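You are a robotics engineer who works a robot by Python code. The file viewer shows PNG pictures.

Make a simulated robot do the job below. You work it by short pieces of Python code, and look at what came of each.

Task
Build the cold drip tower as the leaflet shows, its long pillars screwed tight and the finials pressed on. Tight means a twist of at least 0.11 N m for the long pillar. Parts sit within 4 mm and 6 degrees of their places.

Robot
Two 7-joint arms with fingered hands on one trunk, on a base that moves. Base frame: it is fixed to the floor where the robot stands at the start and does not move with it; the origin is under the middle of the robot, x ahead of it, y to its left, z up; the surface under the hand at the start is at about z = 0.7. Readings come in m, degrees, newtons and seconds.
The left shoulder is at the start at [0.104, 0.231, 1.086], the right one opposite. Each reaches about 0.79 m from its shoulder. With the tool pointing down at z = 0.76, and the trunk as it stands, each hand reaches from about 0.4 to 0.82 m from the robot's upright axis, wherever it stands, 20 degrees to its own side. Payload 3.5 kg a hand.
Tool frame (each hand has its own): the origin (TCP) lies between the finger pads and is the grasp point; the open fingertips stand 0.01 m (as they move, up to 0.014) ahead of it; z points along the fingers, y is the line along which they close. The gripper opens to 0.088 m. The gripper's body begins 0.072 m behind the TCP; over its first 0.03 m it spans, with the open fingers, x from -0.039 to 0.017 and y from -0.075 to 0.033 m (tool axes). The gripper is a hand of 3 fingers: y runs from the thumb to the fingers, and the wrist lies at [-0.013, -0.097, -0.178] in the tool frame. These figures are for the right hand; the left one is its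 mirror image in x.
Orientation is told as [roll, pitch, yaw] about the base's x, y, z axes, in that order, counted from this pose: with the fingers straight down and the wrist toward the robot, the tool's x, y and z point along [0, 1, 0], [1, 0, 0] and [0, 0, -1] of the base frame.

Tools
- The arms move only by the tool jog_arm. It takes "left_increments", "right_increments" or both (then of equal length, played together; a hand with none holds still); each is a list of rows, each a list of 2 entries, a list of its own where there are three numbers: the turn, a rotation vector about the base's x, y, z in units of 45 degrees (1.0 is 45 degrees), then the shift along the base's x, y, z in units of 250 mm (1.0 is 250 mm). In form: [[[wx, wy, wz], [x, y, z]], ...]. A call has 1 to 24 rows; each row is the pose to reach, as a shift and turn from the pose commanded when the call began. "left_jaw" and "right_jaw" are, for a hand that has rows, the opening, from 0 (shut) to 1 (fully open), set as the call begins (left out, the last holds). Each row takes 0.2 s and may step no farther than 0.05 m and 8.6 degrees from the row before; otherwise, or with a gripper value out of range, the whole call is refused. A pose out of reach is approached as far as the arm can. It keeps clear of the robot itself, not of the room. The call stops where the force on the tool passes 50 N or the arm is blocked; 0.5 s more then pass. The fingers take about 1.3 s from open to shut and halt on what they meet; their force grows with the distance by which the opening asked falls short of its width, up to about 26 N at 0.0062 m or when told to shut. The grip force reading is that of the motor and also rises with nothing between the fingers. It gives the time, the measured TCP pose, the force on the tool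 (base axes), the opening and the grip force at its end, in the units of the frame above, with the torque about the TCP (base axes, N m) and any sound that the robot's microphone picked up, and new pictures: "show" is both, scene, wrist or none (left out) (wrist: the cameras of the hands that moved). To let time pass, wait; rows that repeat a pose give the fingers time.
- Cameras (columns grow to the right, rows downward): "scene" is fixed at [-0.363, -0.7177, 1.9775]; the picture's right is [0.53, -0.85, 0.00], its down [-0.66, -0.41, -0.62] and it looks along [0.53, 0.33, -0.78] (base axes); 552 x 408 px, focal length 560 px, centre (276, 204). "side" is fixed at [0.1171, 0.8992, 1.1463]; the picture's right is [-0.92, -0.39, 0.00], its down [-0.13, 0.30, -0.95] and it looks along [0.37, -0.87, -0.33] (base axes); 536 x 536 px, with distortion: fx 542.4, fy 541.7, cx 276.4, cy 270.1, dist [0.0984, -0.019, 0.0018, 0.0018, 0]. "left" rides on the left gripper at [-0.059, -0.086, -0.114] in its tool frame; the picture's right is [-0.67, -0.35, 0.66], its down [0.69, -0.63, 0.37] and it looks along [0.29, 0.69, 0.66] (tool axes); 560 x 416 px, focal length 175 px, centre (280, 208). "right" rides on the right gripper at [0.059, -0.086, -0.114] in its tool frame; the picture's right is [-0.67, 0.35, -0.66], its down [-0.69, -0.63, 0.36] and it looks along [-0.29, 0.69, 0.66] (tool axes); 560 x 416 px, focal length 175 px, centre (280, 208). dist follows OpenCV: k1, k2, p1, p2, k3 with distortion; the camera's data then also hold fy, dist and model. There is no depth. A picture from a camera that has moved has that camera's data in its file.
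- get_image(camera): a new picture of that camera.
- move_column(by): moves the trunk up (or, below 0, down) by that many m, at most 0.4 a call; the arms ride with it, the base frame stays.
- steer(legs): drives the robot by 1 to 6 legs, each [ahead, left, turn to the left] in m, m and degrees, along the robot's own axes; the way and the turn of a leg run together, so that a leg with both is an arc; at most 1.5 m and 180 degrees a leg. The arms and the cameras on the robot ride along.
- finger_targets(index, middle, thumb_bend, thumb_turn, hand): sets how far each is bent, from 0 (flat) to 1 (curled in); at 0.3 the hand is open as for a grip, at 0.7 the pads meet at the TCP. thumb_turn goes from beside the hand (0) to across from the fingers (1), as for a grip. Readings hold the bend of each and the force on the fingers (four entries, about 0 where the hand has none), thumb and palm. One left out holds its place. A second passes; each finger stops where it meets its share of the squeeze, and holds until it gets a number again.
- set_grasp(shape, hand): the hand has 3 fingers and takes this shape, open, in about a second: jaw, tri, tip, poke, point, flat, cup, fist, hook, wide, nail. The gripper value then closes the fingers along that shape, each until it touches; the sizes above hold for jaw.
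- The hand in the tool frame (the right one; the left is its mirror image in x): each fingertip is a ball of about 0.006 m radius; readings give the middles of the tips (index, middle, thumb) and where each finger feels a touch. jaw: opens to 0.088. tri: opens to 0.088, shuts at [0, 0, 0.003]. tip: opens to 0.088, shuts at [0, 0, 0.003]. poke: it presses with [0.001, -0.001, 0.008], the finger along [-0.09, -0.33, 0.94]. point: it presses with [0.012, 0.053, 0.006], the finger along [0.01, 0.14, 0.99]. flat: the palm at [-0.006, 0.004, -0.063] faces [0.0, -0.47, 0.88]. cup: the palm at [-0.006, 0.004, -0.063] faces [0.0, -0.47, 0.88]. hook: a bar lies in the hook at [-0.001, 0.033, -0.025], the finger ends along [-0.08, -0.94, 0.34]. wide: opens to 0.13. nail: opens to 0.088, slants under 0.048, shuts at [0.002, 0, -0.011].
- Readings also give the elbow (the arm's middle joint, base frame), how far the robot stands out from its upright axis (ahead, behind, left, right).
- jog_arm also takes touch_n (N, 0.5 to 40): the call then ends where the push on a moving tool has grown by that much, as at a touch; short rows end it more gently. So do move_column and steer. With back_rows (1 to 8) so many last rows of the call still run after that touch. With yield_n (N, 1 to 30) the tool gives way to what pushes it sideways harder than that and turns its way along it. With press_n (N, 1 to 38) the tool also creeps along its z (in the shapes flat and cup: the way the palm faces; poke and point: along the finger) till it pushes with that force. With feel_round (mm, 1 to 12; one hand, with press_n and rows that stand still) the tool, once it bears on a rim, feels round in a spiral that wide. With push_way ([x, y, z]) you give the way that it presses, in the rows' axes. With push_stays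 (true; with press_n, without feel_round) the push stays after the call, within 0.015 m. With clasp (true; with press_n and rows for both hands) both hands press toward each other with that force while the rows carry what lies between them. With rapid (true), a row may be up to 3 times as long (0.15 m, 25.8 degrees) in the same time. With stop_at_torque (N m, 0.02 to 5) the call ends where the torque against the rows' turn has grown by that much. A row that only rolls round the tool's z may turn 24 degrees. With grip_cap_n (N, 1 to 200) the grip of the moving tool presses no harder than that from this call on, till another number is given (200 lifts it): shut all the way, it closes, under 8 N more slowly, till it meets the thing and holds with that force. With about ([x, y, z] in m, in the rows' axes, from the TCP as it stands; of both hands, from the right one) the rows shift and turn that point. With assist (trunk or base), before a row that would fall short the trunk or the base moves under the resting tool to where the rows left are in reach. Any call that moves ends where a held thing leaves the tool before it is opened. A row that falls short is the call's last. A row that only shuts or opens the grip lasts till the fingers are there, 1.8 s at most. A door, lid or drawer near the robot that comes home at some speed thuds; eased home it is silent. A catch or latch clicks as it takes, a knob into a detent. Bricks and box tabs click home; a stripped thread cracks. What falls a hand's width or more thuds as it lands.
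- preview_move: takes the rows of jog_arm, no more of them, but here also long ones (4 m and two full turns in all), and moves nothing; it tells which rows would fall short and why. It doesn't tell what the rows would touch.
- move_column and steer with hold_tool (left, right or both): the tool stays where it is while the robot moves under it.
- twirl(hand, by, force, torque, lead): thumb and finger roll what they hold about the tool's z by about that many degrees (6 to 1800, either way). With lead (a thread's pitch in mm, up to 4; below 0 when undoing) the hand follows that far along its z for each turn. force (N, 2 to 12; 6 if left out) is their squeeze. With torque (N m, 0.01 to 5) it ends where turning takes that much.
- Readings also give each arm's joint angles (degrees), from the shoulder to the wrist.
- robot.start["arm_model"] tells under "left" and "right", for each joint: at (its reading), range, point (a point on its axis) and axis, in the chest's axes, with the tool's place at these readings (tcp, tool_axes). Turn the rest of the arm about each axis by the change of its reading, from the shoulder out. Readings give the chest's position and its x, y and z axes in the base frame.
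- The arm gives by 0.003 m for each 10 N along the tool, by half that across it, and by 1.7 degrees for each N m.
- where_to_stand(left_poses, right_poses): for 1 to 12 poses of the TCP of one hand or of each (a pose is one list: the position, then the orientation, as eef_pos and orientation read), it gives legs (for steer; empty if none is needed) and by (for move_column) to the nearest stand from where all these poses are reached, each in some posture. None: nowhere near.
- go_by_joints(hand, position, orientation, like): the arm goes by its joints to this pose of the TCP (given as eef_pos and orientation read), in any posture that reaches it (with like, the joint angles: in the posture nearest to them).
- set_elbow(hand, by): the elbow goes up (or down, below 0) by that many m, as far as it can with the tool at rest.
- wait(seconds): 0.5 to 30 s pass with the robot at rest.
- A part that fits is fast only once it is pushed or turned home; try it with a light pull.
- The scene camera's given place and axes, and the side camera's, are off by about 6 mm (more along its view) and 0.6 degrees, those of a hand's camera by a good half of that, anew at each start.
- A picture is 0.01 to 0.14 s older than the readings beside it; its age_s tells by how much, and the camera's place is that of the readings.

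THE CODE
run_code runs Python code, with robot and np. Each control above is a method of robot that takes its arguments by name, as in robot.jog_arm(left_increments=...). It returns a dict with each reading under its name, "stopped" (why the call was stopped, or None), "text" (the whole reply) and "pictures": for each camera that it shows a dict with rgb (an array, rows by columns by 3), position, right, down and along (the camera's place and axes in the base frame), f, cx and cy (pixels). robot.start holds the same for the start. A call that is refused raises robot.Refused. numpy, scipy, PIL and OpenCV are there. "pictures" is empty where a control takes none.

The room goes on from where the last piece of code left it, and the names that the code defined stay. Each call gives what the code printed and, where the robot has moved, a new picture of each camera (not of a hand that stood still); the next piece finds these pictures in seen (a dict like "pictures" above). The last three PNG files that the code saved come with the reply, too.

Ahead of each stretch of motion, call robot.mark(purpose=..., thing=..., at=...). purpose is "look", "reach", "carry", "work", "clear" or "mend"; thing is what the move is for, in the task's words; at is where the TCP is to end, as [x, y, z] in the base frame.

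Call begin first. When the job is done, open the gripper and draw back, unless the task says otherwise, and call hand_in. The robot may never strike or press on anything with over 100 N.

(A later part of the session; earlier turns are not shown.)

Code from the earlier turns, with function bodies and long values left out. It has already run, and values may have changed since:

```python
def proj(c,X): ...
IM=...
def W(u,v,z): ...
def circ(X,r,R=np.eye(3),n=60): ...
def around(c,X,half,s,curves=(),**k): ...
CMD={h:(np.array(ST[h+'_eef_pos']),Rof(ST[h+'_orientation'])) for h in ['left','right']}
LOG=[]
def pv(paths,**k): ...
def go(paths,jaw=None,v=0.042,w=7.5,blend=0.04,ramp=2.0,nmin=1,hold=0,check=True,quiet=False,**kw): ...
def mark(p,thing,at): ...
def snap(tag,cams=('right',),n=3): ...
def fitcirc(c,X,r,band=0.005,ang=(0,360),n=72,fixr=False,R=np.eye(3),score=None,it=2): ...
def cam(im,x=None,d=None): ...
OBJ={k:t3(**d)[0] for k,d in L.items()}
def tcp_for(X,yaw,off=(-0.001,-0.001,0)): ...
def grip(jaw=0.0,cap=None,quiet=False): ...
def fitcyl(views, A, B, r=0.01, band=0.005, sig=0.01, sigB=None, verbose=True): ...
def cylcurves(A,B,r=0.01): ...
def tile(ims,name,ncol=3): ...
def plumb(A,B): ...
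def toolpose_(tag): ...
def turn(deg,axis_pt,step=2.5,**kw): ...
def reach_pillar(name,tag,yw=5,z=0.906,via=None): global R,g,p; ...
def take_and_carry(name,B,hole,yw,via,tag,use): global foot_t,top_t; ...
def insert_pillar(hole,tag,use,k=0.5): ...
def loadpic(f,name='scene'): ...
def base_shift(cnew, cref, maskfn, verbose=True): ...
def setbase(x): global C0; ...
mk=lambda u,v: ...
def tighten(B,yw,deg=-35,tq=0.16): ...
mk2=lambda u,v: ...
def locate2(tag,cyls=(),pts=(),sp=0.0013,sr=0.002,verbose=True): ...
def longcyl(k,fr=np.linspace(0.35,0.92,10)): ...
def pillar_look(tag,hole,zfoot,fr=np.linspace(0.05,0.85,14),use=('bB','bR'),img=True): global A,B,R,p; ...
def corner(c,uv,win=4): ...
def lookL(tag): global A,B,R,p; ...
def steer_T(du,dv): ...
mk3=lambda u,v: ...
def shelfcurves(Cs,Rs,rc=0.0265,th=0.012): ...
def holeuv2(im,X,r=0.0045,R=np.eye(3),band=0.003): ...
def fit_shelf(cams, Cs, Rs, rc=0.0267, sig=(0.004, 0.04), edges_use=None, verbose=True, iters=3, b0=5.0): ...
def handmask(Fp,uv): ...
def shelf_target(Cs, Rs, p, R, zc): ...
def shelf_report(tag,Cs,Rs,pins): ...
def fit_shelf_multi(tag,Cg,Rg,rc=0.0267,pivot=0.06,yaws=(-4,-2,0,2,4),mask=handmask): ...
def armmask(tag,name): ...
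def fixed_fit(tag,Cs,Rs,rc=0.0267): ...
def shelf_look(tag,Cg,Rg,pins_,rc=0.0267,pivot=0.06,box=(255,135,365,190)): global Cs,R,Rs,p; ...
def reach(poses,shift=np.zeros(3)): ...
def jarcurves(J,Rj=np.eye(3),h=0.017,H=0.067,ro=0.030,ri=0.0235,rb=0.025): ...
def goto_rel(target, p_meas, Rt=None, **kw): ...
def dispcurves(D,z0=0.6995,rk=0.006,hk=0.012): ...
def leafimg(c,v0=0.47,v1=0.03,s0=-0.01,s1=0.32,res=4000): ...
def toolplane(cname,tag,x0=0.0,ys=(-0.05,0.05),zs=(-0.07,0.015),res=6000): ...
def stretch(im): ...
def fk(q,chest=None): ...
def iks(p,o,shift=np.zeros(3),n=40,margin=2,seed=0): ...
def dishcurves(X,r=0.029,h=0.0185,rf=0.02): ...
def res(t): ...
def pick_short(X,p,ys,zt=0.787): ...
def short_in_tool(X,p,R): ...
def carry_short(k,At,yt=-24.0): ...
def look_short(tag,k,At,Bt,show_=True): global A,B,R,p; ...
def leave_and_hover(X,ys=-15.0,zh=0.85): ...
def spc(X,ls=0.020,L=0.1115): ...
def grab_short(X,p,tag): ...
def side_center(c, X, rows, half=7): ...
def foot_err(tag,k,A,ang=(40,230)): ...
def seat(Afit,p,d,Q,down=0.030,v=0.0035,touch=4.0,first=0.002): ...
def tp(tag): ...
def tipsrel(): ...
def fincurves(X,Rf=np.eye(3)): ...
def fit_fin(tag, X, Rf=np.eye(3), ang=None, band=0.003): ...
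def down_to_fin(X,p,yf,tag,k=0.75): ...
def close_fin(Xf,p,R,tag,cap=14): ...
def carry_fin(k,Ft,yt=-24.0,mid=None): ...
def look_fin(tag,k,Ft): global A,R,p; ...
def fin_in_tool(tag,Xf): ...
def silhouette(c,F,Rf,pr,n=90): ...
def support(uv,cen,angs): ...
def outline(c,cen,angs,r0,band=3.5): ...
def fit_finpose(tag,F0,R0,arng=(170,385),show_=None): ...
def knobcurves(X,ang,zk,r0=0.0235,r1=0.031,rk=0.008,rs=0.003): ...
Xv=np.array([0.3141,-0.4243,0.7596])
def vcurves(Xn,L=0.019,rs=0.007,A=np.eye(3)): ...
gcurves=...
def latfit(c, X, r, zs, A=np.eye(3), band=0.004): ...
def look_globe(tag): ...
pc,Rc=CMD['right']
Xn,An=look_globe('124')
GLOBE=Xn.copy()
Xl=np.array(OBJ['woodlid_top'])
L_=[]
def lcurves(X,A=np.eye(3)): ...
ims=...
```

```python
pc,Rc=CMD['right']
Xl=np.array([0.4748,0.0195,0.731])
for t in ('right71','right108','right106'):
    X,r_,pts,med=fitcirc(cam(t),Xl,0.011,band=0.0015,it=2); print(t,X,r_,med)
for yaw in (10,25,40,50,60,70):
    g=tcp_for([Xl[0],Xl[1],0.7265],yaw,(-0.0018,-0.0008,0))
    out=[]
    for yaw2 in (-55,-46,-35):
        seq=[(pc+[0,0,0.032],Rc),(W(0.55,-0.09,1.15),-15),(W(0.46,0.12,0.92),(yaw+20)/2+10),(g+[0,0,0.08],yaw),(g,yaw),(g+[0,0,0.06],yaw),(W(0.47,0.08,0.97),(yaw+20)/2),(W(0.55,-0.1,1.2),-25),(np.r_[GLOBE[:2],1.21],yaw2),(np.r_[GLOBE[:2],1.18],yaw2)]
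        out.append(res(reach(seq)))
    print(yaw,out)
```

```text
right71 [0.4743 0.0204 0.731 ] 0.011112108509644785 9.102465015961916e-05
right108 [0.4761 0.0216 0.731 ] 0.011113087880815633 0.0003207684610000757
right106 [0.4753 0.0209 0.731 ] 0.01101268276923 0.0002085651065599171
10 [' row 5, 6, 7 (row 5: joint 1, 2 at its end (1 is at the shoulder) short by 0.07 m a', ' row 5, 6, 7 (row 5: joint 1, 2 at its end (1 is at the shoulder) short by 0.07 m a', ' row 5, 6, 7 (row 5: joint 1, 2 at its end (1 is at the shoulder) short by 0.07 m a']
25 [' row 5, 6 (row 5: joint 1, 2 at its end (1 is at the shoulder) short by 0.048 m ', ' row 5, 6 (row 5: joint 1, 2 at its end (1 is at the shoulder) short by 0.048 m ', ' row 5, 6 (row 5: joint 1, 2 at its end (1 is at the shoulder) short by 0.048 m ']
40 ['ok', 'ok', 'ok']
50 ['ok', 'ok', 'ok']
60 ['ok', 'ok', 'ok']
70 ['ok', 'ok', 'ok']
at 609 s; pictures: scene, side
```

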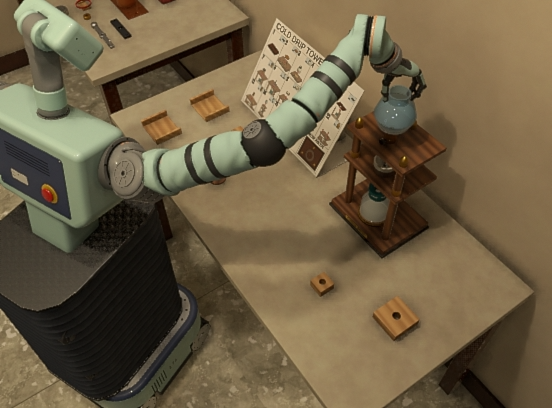

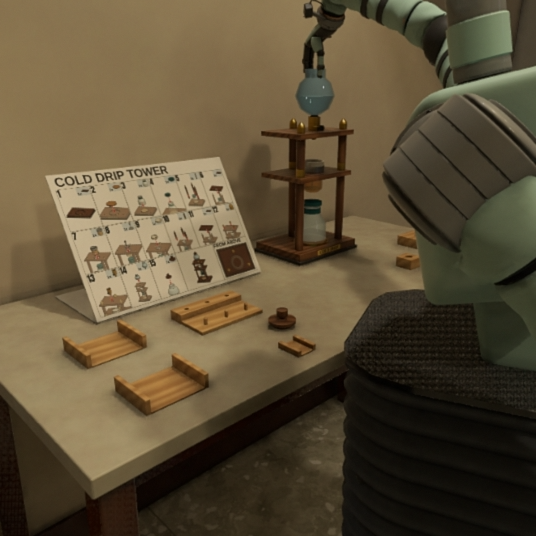

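```python
pc,Rc=CMD['right']
mark('clear','globe',pc+[0,0,0.033])
r=grip(0.72)
snap('125',('right','side','scene'))
c=cam('right125'); cs=cam('side125'); cc=cam('scene125')
X,r_,pts,med=fitcirc(c,GLOBE,0.025,band=0.002,ang=(-20,200),it=2); print(X,r_,med)
print('neck',latfit(cs,GLOBE,0.0245,[-0.012,-0.016])[1].T,'belly',latfit(cs,GLOBE,0.048,[-0.06])[1].T,'scene belly',latfit(cc,GLOBE,0.049,[-0.06])[1].T)
tile([around(c,GLOBE-[0,0,0.03],62,7,gcurves(GLOBE)[:3]+[pts]),around(cs,GLOBE-[0,0,0.08],44,10,gcurves(GLOBE))],'a.png',2)
```

```text
t 610.8 stopped: None
right pos [0.5835, -0.4443, 1.1522] T [ 0.7127 -0.1729  1.1522] ori [-0.2, 0.1, -45.6] | cmd [ 0.5819 -0.4443  1.1541] [ -0.2   0.1 -45.6]
  F [0.0, 0.7, 0.2] M [-0.03, -0.01, -0.02] open 0.0627 grip 0.0 ff [0.0, 0.0, 0.1, 0.1, 0.0, 0.1] bend [0.41, 0.41, 0.41, 0.99]
  tips [[0.0052, 0.038, 0.0029], [-0.0091, 0.0384, 0.0029], [-0.0001, -0.0396, 0.0018]] q [-38.0, 123.0, 68.4, 52.9, 116.3, -98.4, 59.6] elbow [0.2579, -0.2943, 1.2107]
  > left_mean force: [-0.07, 0.08, -0.11]
  > right_mean force: [-0.11, 0.15, 0.4]
  > right joints allow a turn about the tool's z of: [50.0, -40.0]
[ 0.5792 -0.4449  1.164 ] 0.025463910178347787 0.00021730551832592482
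neck [[-0.6  -2.65]
 [54.2  48.5 ]] belly [[ 2.05]
 [95.7 ]] scene belly [[-1.15]
 [98.1 ]]
at 611 s; pictures: scene, right, side, a.png
```

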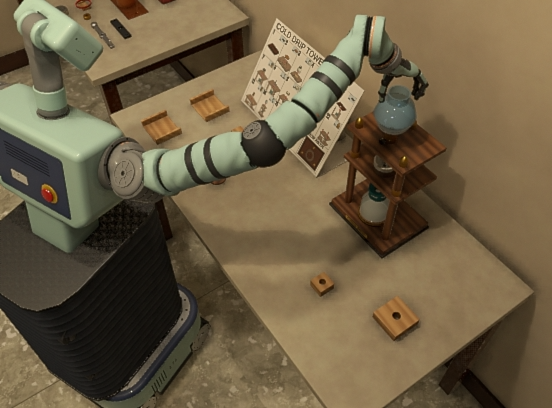

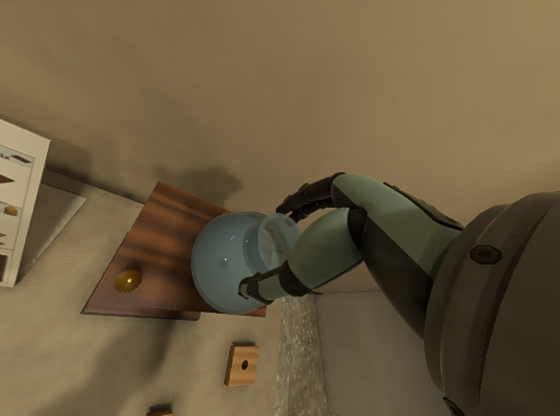

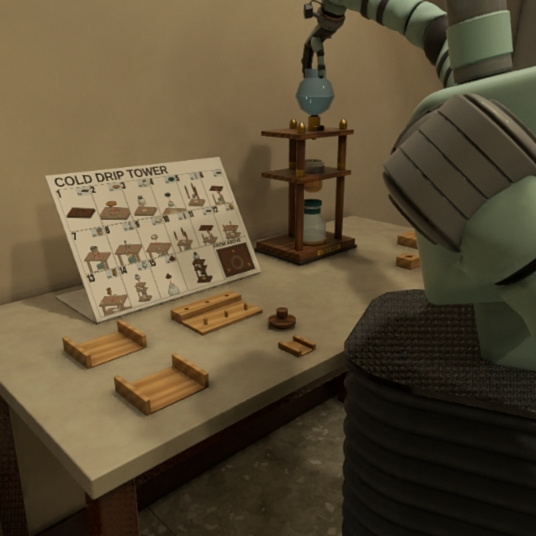

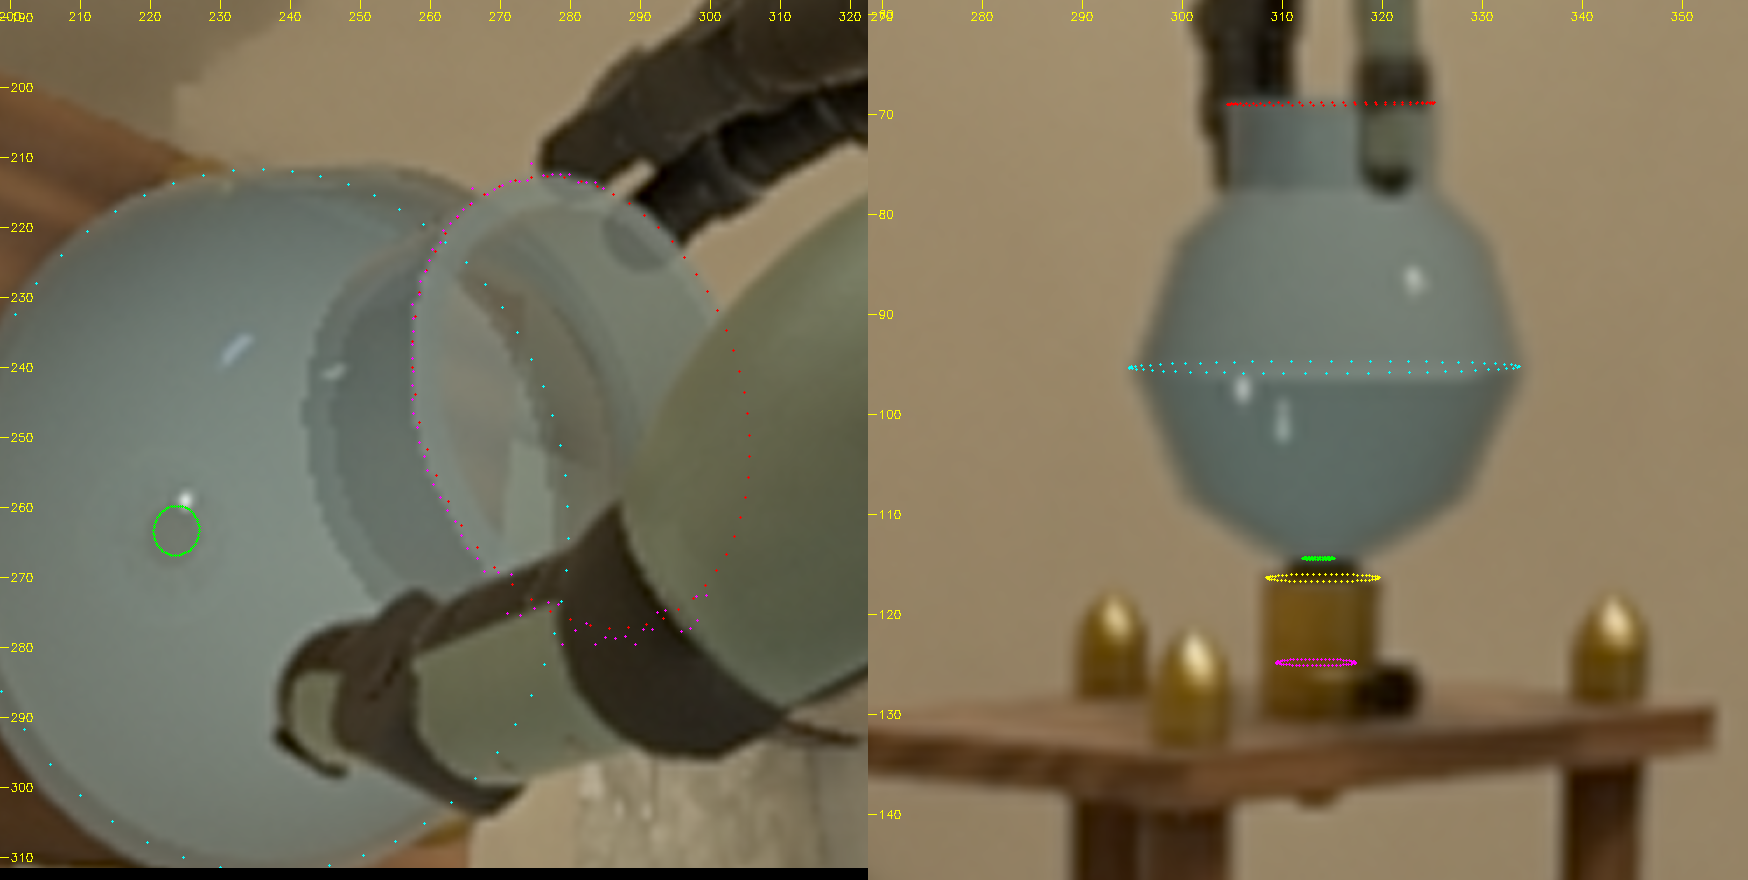

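```python
pc,Rc=CMD['right']; yaw=62
GLOBE=np.array([0.5790,-0.4448,1.164])
Xl=np.array([0.4749,0.0206,0.731])
g=tcp_for([Xl[0],Xl[1],0.7265],yaw,(-0.0018,-0.0008,0))
mark('clear','globe',pc+[0,0,0.04])
r=go([(pc+[0,0,0.04],Rc)],v=0.014,quiet=True); print(r['stopped'])
pc,Rc=CMD['right']
wps=[(W(0.56,-0.11,1.19),-22,0.08),(W(0.46,0.13,0.93),40,0.1),(g+[0,0,0.085],yaw,0.03),(g+[0,0,0.028],yaw)]
t=pv({'right':wps+[(g,yaw)]})['text']
if 'fall short' not in t:
    mark('reach','wooden lid',g+[0,0,0.028])
    r=go(wps,jaw=0.52,ramp=3)
    snap('126',('right','side','scene'))
    c=cam('right126'); print(toolpose_('126')[0])
    X,r_,pts,med=fitcirc(c,Xl,0.011,band=0.002,it=2); print(X,r_,med)
    def lcurves(X,A=np.eye(3)):
        z=A[:,2]
        return [circ(X,0.011,A),circ(X-z*0.020,0.0265,A),circ(X-z*0.024,0.0265,A),circ(X-z*0.0315,0.0195,A)]
    tile([around(c,Xl-[0,0,0.01],50,8,lcurves(Xl)+[pts]),around(cam('side126'),GLOBE-[0,0,0.08],44,9,gcurves(GLOBE))],'a.png',2)
```

```text
None
21 rows: every row is in reach
right fingertips at the last pose, as now bent (base frame): [[0.489, 0.057, 0.722], [0.501, 0.051, 0.722], [0.458, -0.012, 0.723]]
t 617.5 stopped: None
right pos [0.4737, 0.0212, 0.7531] T [0.4254 0.2094 0.7531] ori [0.1, -0.2, 61.8] | cmd [0.4737 0.0222 0.7545] [ 0.  0. 62.]
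  F [0.6, -0.1, -0.3] M [0.01, -0.01, 0.03] open 0.0454 grip 0.0 ff [0.1, 0.1, 0.1, 0.0, 0.0, 0.0] bend [0.49, 0.49, 0.5, 1.0]
  tips [[0.0045, 0.0288, 0.0033], [-0.0086, 0.029, 0.003], [0.0, -0.0299, 0.0026]] q [28.9, 64.5, -34.2, 130.2, 79.7, -65.2, 13.9] elbow [0.2679, -0.3027, 0.9323]
  > right joints allow a turn about the tool's z of: [120.0, -260.0]
[0.4736 0.0214 0.7529]
[0.4756 0.0211 0.731 ] 0.011220235019041862 0.00017023323271999485
at 618 s; pictures: scene, right, side, a.png
```

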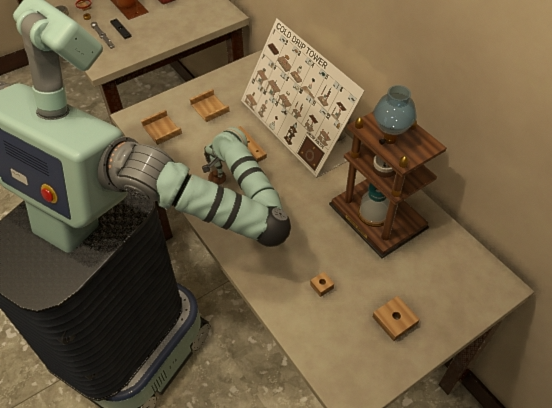

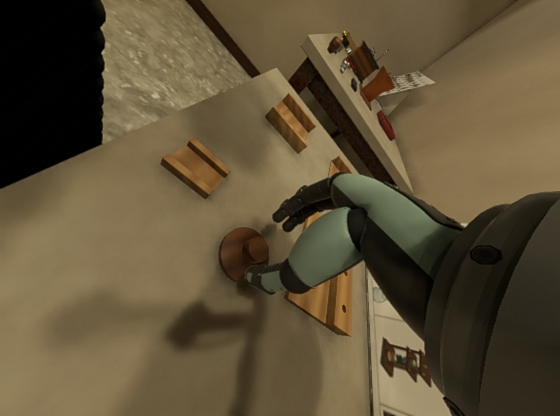

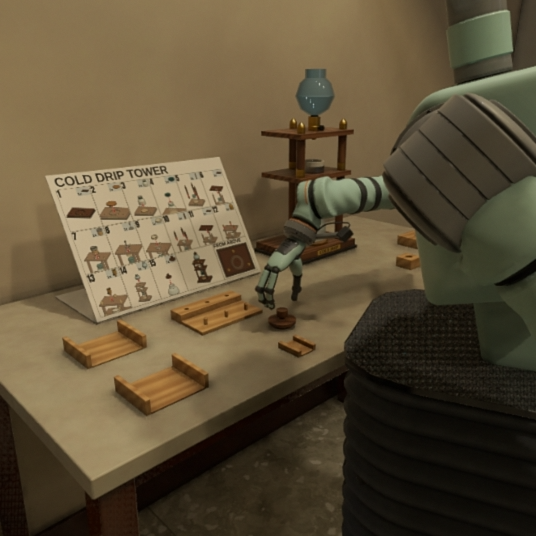

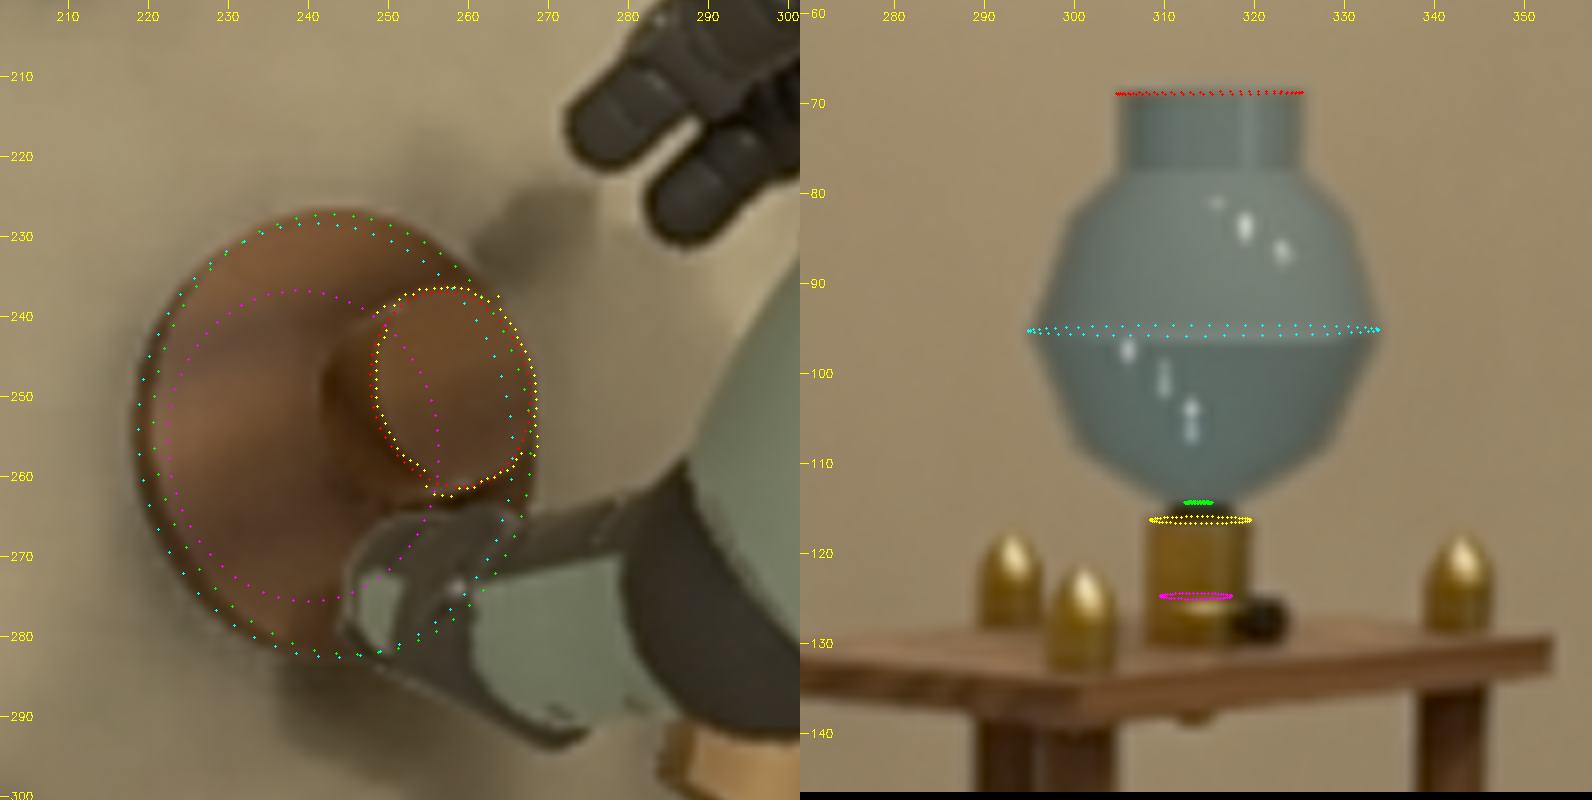

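```python
Xl=np.array([0.4754,0.0210,0.731])
g=tcp_for([Xl[0],Xl[1],0.7285],yaw,(-0.0018,-0.0008,0))
mark('reach','wooden lid',g)
r=go([(g,yaw)],v=0.012,touch_n=4,quiet=True); print(r['stopped'])
if not r['stopped']:
    pc,Rc=CMD['right']
    r=go([(pc,Rc)],jaw=0,hold=6,grip_cap_n=11)
snap('127',('right','side'))
c=cam('right127'); print(toolpose_('127')[0])
X,r_,pts,med=fitcirc(c,Xl,0.011,band=0.002,it=2,fixr=True); print(X,r_,med)
X2,r2,pts2,med=fitcirc(c,Xl-[0,0,0.020],0.027,band=0.0012,ang=(60,240),it=1); print(X2,r2,med)
tile([around(c,Xl-[0,0,0.01],50,8,lcurves(Xl)+[pts]),around(cam('side127'),Xl-[0,0,0.01],25,16,lcurves(Xl))],'a.png',2)
```

```text
None
t 621.7 stopped: None
right pos [0.4753, 0.0212, 0.726] T [0.4269 0.2101 0.726 ] ori [0.1, -0.2, 61.8] | cmd [0.4742 0.0226 0.7285] [ 0.  0. 62.]
  F [0.0, 0.1, 2.0] M [0.03, 0.02, 0.06] open 0.0155 grip 10.9 ff [7.0, 2.6, 0.0, 0.1, 9.7, 0.1] bend [0.64, 0.65, 0.62, 1.0]
  tips [[0.0059, 0.0134, 0.0028], [-0.0091, 0.0122, 0.0033], [0.0004, -0.015, 0.0014]] q [27.2, 61.9, -35.9, 126.9, 76.5, -62.9, 10.6] elbow [0.2627, -0.2984, 0.916]
  > left_mean force: [0.06, 0.07, -0.1]
  > right_mean force: [0.01, 0.09, 0.01]
  > right_touch: [[0.0046, 0.0104, 0.0023], [-0.0059, 0.0089, 0.0025], [0.0001, -0.011, 0.002]]
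  > right joints allow a turn about the tool's z of: [120.0, -260.0]
[0.4753 0.0218 0.7262]
[0.4766 0.0224 0.731 ] 0.011 0.00037179528407676847
[0.4756 0.0216 0.711 ] 0.02657376906245492 0.00014845646980295168
at 622 s; pictures: scene, right, side, a.png
```

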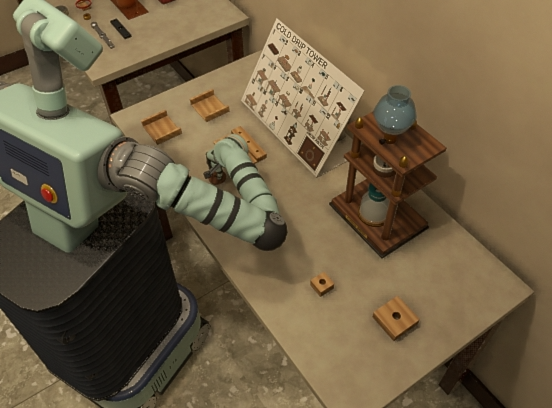

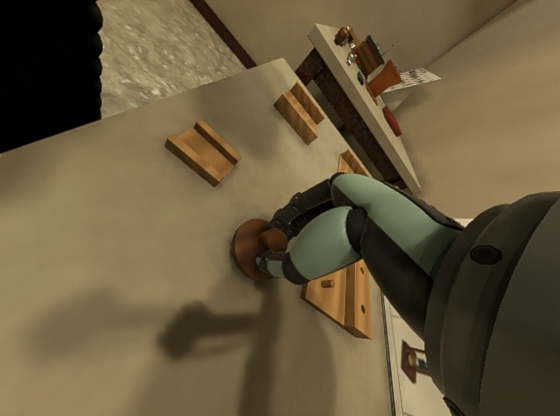

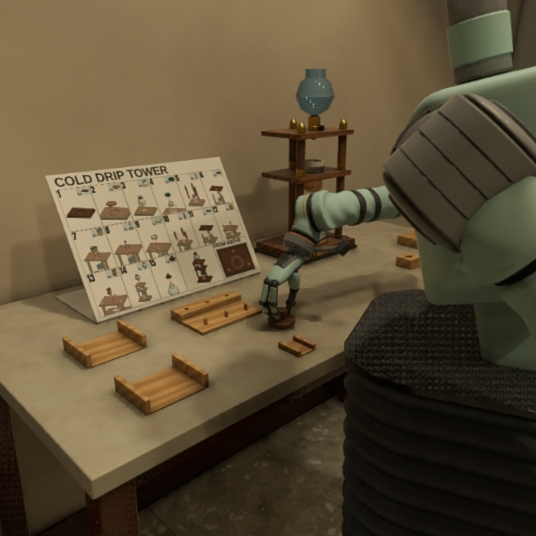

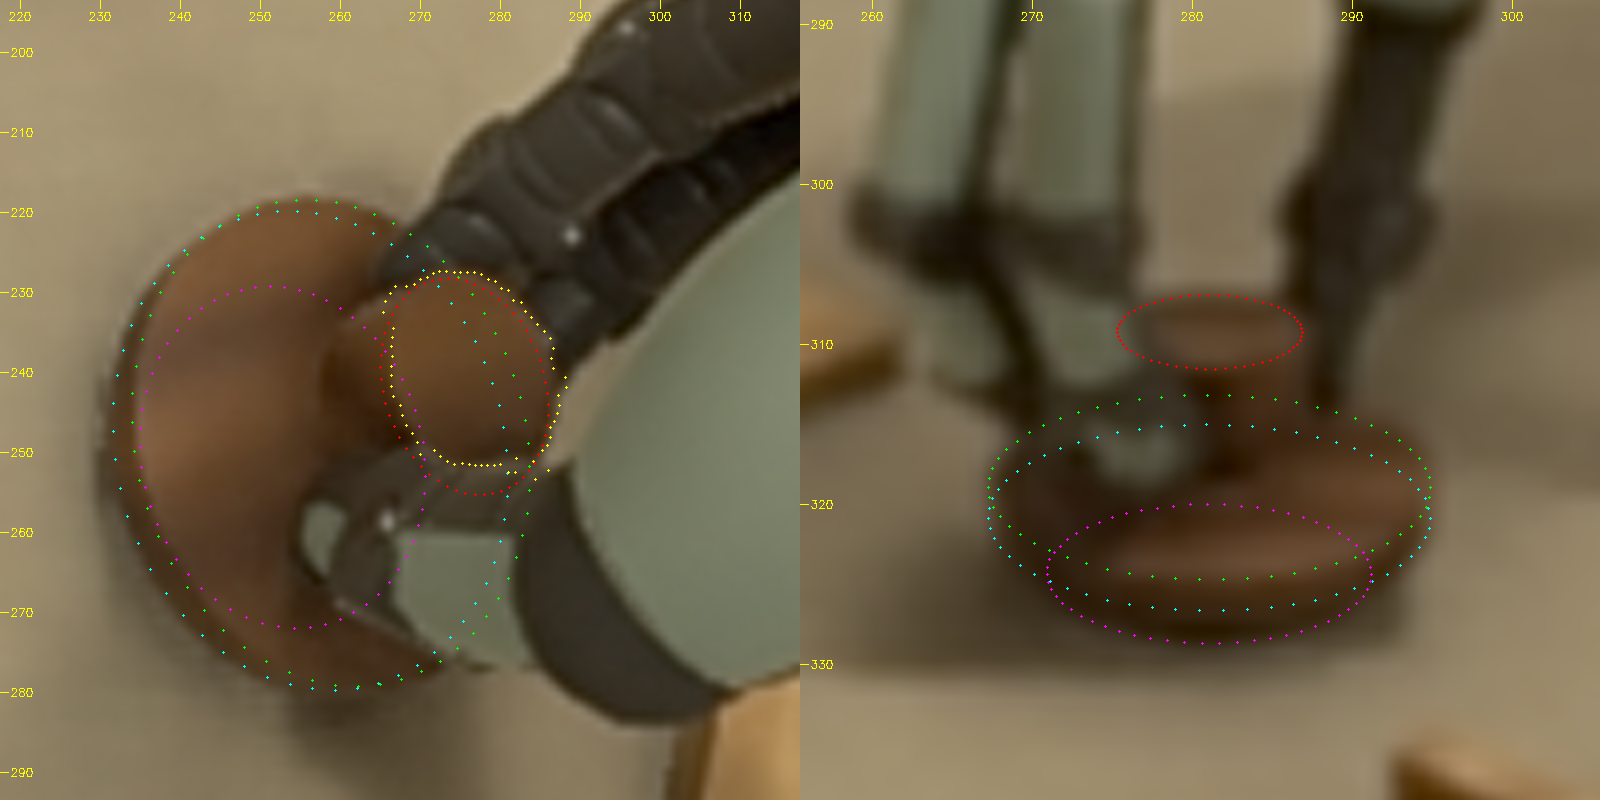

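```python
p127,R127=toolpose_('127')
Xl=np.array([0.4759,0.0217,0.731]); Lt=R127.T@(Xl-p127); LA=R127.T@np.eye(3); print(Lt)
pc,Rc=CMD['right']
mark('carry','wooden lid',GLOBE+[0,0,0.02])
r=go([(pc+[0,0,0.05],Rc)],v=0.018)
snap('128',('right','side'))
p,R_=toolpose_('128'); Xn=p+R_@Lt; An=R_@LA
tile([around(cam('right128'),Xn-[0,0,0.01],50,8,lcurves(Xn,An)),around(cam('side128'),Xn-[0,0,0.01],25,16,lcurves(Xn,An))],'a.png',2)
pc,Rc=CMD['right']; yaw2=-46
h=tcp_for([GLOBE[0],GLOBE[1],1.198],yaw2,(Lt[0],Lt[1],0))
wps=[(W(0.46,0.11,0.97),35,0.1),(W(0.56,-0.11,1.21),-28,0.08),(h+[0,0,0.012],yaw2,0.01),(h,yaw2)]
t=pv({'right':wps+[(h-[0,0,0.02],yaw2)]})['text']
```

```text
[-0.0005  0.0002 -0.0048]
t 623.2 stopped: None
right pos [0.4767, 0.0219, 0.7778] T [0.4279 0.2113 0.7778] ori [0.1, -0.2, 61.8] | cmd [0.4742 0.0226 0.7785] [ 0.  0. 62.]
  F [0.3, -0.6, 0.2] M [0.0, -0.01, 0.01] open 0.0148 grip 10.9 ff [7.3, 3.0, 0.0, 0.1, 9.9, 0.0] bend [0.64, 0.65, 0.62, 1.0]
  tips [[0.0059, 0.0134, 0.0028], [-0.0091, 0.0122, 0.0033], [0.0004, -0.015, 0.0014]] q [32.1, 67.1, -33.5, 132.2, 83.4, -66.5, 16.8] elbow [0.2782, -0.3065, 0.9493]
  > right_touch: [[0.004, 0.0108, 0.0033], [-0.0059, 0.0088, 0.0021], [0.0006, -0.0104, 0.0019]]
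  > right joints allow a turn about the tool's z of: [80.0, -260.0]
21 rows: every row is in reach
right fingertips at the last pose, as now bent (base frame): [[0.594, -0.45, 1.174], [0.583, -0.46, 1.173], [0.571, -0.434, 1.174]]
at 623 s; pictures: scene, right, side, a.png
```

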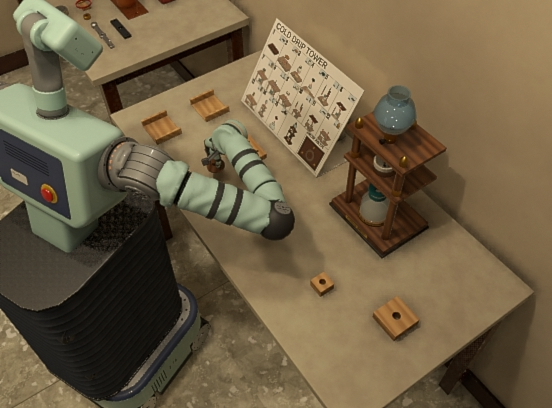

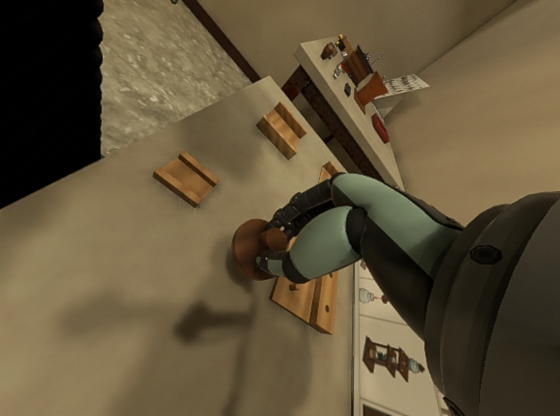

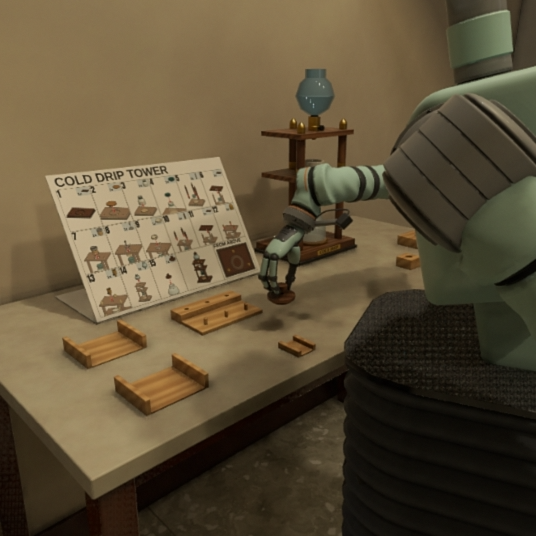

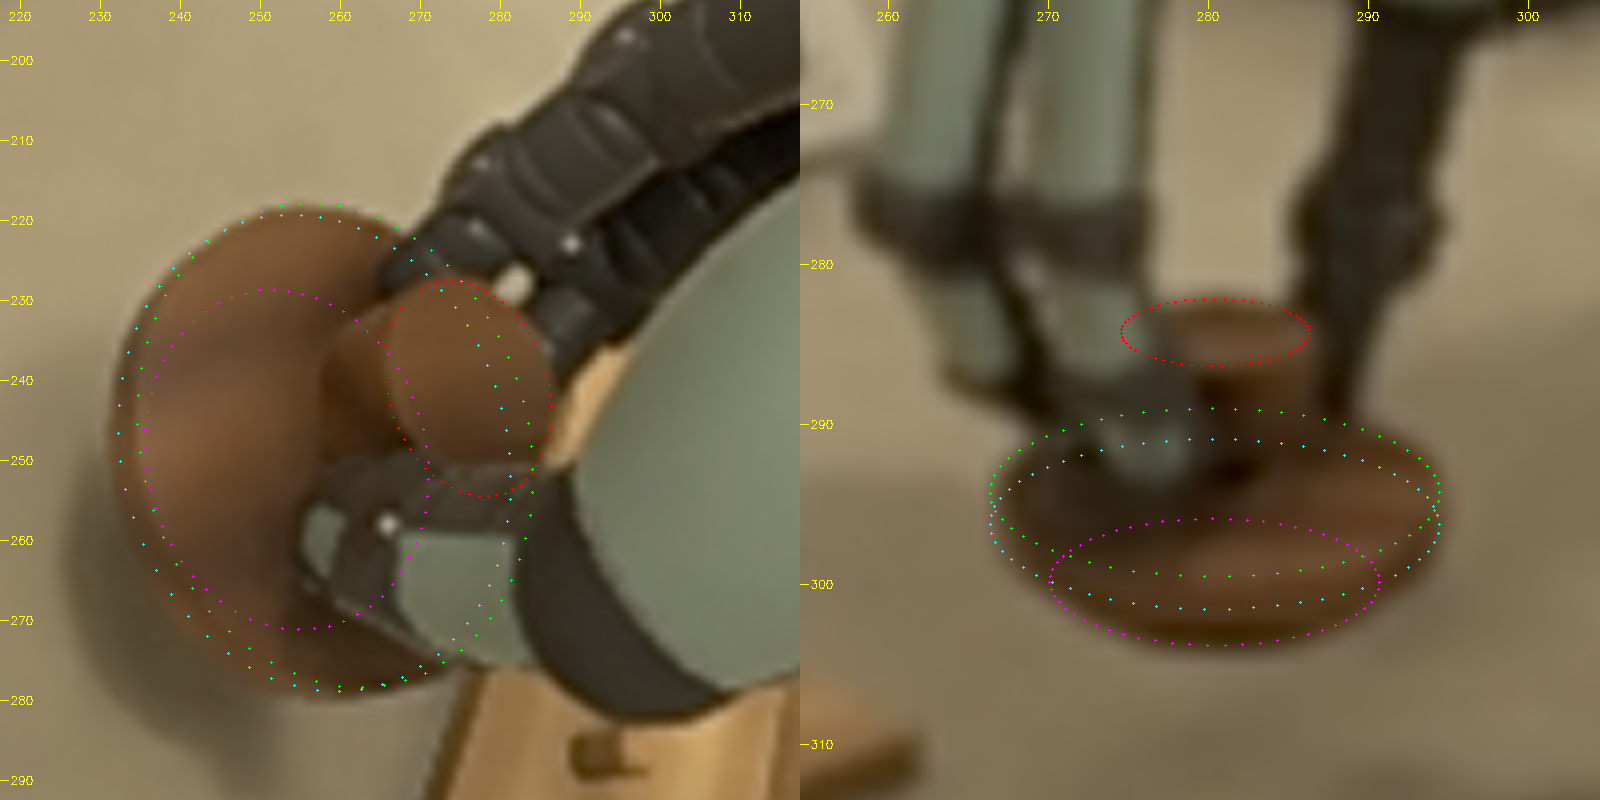

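```python
mark('carry','wooden lid',h)
wps=[(W(0.46,0.11,0.97),35,0.1),(W(0.56,-0.11,1.215),-28,0.08),(h+[0,0,0.014],yaw2,0.01),(h,yaw2)]
r=go(wps,v=0.040,ramp=4)
def look_lid(tag):
    snap(tag,('right','side','scene'))
    p,R_=toolpose_(tag); Xn=p+R_@Lt; An=R_@LA
    c=cam('right'+tag); cs=cam('side'+tag); cc=cam('scene'+tag)
    print('model lid-globe',(Xn-GLOBE)*1000,'axis',An[:,2],'reading-cmd',(p-CMD['right'][0])*1000)
    e1,a=latfit(cs,Xn,0.0265,[-0.0225],An); _,a2=latfit(cs,Xn,0.0195,[-0.029],An); _,b=latfit(cs,GLOBE,0.025,[-0.005,-0.008,-0.011,-0.014])
    print('side: disc',a.T,'plug',a2.T,'neck',b.T,'o1',(Xn-GLOBE)@e1*1000+a[0,0]-b[:,0].mean())
    e2,a=latfit(cc,Xn,0.0265,[-0.022],An); _,b=latfit(cc,GLOBE,0.049,[-0.06])
    print('scene: disc',a.T,'belly',b.T,'o2',(Xn-GLOBE)@e2*1000+a[0,0]-b[0,0],e1,e2)
    cv_=lcurves(Xn,An)+[circ(GLOBE,0.025)]
    tile([around(c,Xn-[0,0,0.02],50,8,cv_),around(cs,Xn-[0,0,0.025],25,16,cv_),around(cc,Xn-[0,0,0.025],25,16,cv_)],'a.png',2)
    return Xn,An
Xn,An=look_lid('129')
```

```text
t 628.8 stopped: None
right pos [0.5805, -0.4472, 1.1965] T [ 0.7111 -0.1768  1.1965] ori [0.2, -0.4, -45.9] | cmd [ 0.5792 -0.4443  1.198 ] [  0.   0. -46.]
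  F [0.4, 0.1, -1.1] M [0.02, -0.02, -0.01] open 0.0157 grip 11.4 ff [7.6, 3.9, 0.0, 0.0, 9.8, 0.0] bend [0.64, 0.65, 0.61, 1.0]
  tips [[0.0036, 0.0131, 0.0025], [-0.0104, 0.0128, 0.0032], [-0.0013, -0.0146, 0.0027]] q [-34.2, 129.8, 65.5, 40.1, 120.8, -101.6, 54.2] elbow [0.2786, -0.2708, 1.233]
  > right_touch: [[0.0034, 0.0103, 0.0036], [-0.0071, 0.0082, 0.0025], [-0.0012, -0.0118, 0.0023]]
  > right joints allow a turn about the tool's z of: [30.0, -30.0]
model lid-globe [ 1.0683 -2.892  37.2906] axis [-0.0038  0.0022  1.    ] reading-cmd [ 1.1076 -2.9046 -1.4708]
side: disc [[ 1.1]
 [53.2]] plug [[ 0.25]
 [41.1 ]] neck [[ 0.15  0.3   0.3   0.4 ]
 [50.9  51.   51.   51.  ]] o1 0.7419771813158301
scene: disc [[-2.45]
 [53.5 ]] belly [[-2.05]
 [95.9 ]] o2 2.673976107518419 [-0.9457 -0.325   0.    ] [ 0.2738 -0.9618  0.    ]
at 629 s; pictures: scene, right, side, a.png
```

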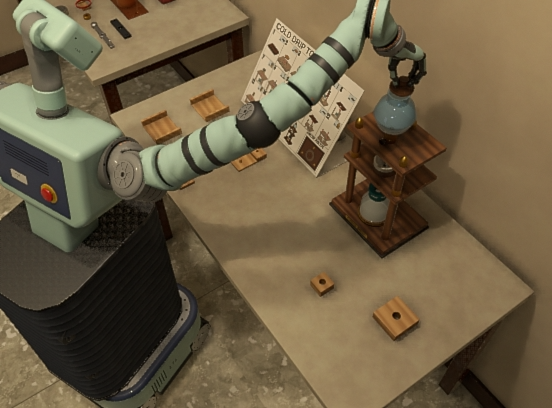

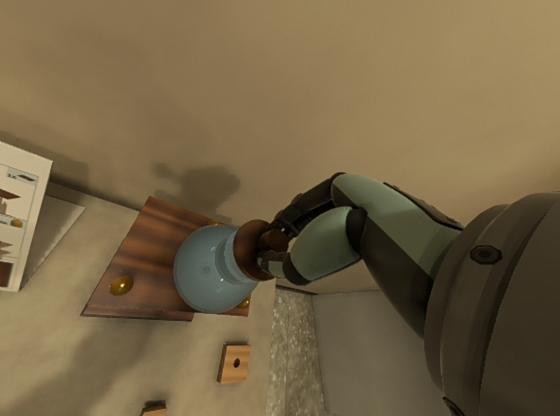

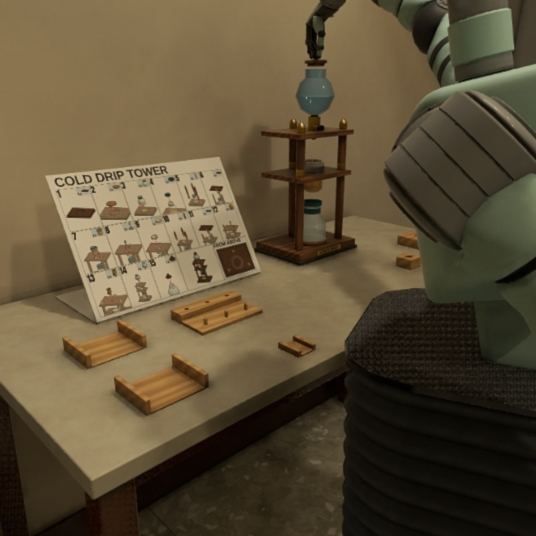

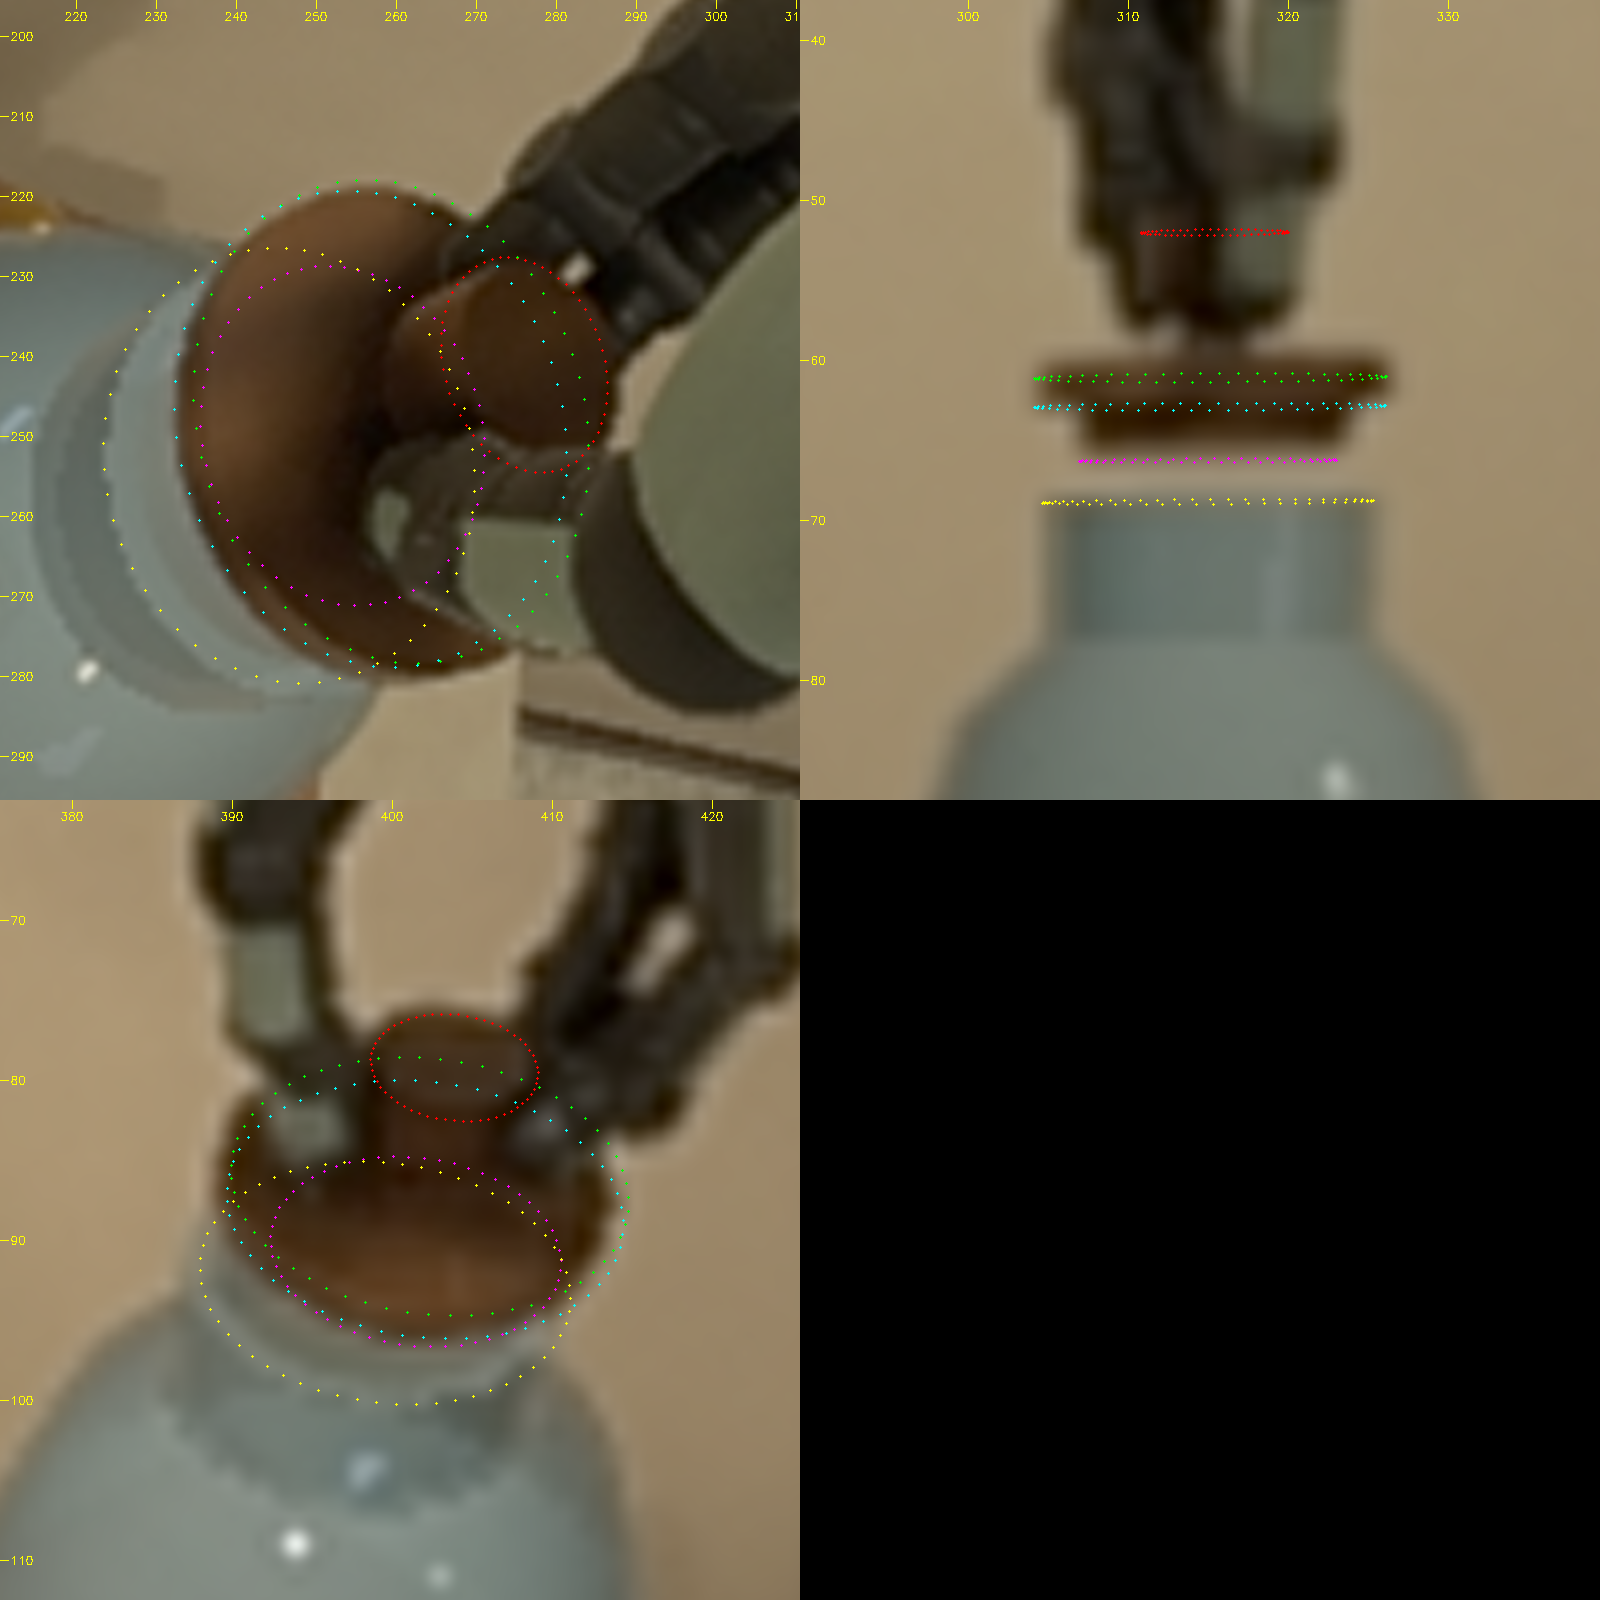

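```python
pc,Rc=CMD['right']; d=np.array([0.0005,0.0002,-0.003])
mark('carry','wooden lid',pc+d-[0,0,0.011])
r=go([(pc+d,Rc)],v=0.0012,nmin=3)
Xn,An=look_lid('130')
c=cam('right130')
X,r_,pts,med=fitcirc(c,GLOBE,0.0252,band=0.001,ang=(50,140),it=1,fixr=True,n=40); print('neck',X,med)
X2,r2,pts2,med=fitcirc(c,Xn-An[:,2]*0.024,0.0266,band=0.001,ang=(30,130),it=1,fixr=True,n=40); print('disc',X2,med,(X2-X)*1000)
X3,r3,_,med=fitcirc(cam('right125'),GLOBE,0.022,band=0.0012,ang=(-20,150),it=1); print('mouth',X3,r3,med)
```

```text
t 630.1 stopped: None
right pos [0.5808, -0.4445, 1.1931] T [ 0.7103 -0.1742  1.1931] ori [0.1, -0.4, -45.9] | cmd [ 0.5797 -0.4441  1.195 ] [  0.   0. -46.]
  F [0.6, -0.1, -0.2] M [-0.02, 0.02, -0.01] open 0.0156 grip 11.0 ff [7.6, 3.7, 0.0, 0.0, 9.6, 0.0] bend [0.64, 0.65, 0.61, 1.0]
  tips [[0.0036, 0.0131, 0.0025], [-0.0104, 0.0128, 0.0032], [-0.0013, -0.0146, 0.0027]] q [-34.0, 128.8, 65.2, 42.2, 120.4, -101.4, 55.4] elbow [0.2757, -0.2742, 1.2319]
  > right_touch: [[0.003, 0.0101, 0.0028], [-0.0068, 0.0084, 0.0032], [-0.0008, -0.011, 0.0023]]
  > right joints allow a turn about the tool's z of: [40.0, -30.0]
model lid-globe [ 2.1546  0.225  32.9881] axis [-0.003   0.0018  1.    ] reading-cmd [ 1.6899  0.0143 -2.7734]
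side: disc [[ 2.05]
 [54.9 ]] plug [[ 2.1]
 [40.8]] neck [[ 0.15  0.3   0.35  0.4 ]
 [50.9  51.   50.9  51.  ]] o1 -0.36008777494360983
scene: disc [[-1.05]
 [52.5 ]] belly [[-2.1]
 [95.8]] o2 1.4292314879278367 [-0.9453 -0.3263  0.    ] [ 0.2764 -0.961   0.    ]
neck [ 0.5787 -0.444   1.164 ] 5.249447329898349e-05
disc [ 0.5802 -0.4444  1.173 ] 7.560790757671874e-05 [ 1.4585 -0.4626  8.9882]
mouth [ 0.5788 -0.4451  1.164 ] 0.02218254716190979 0.00018077033498061813
at 630 s; pictures: scene, right, side, a.png
```

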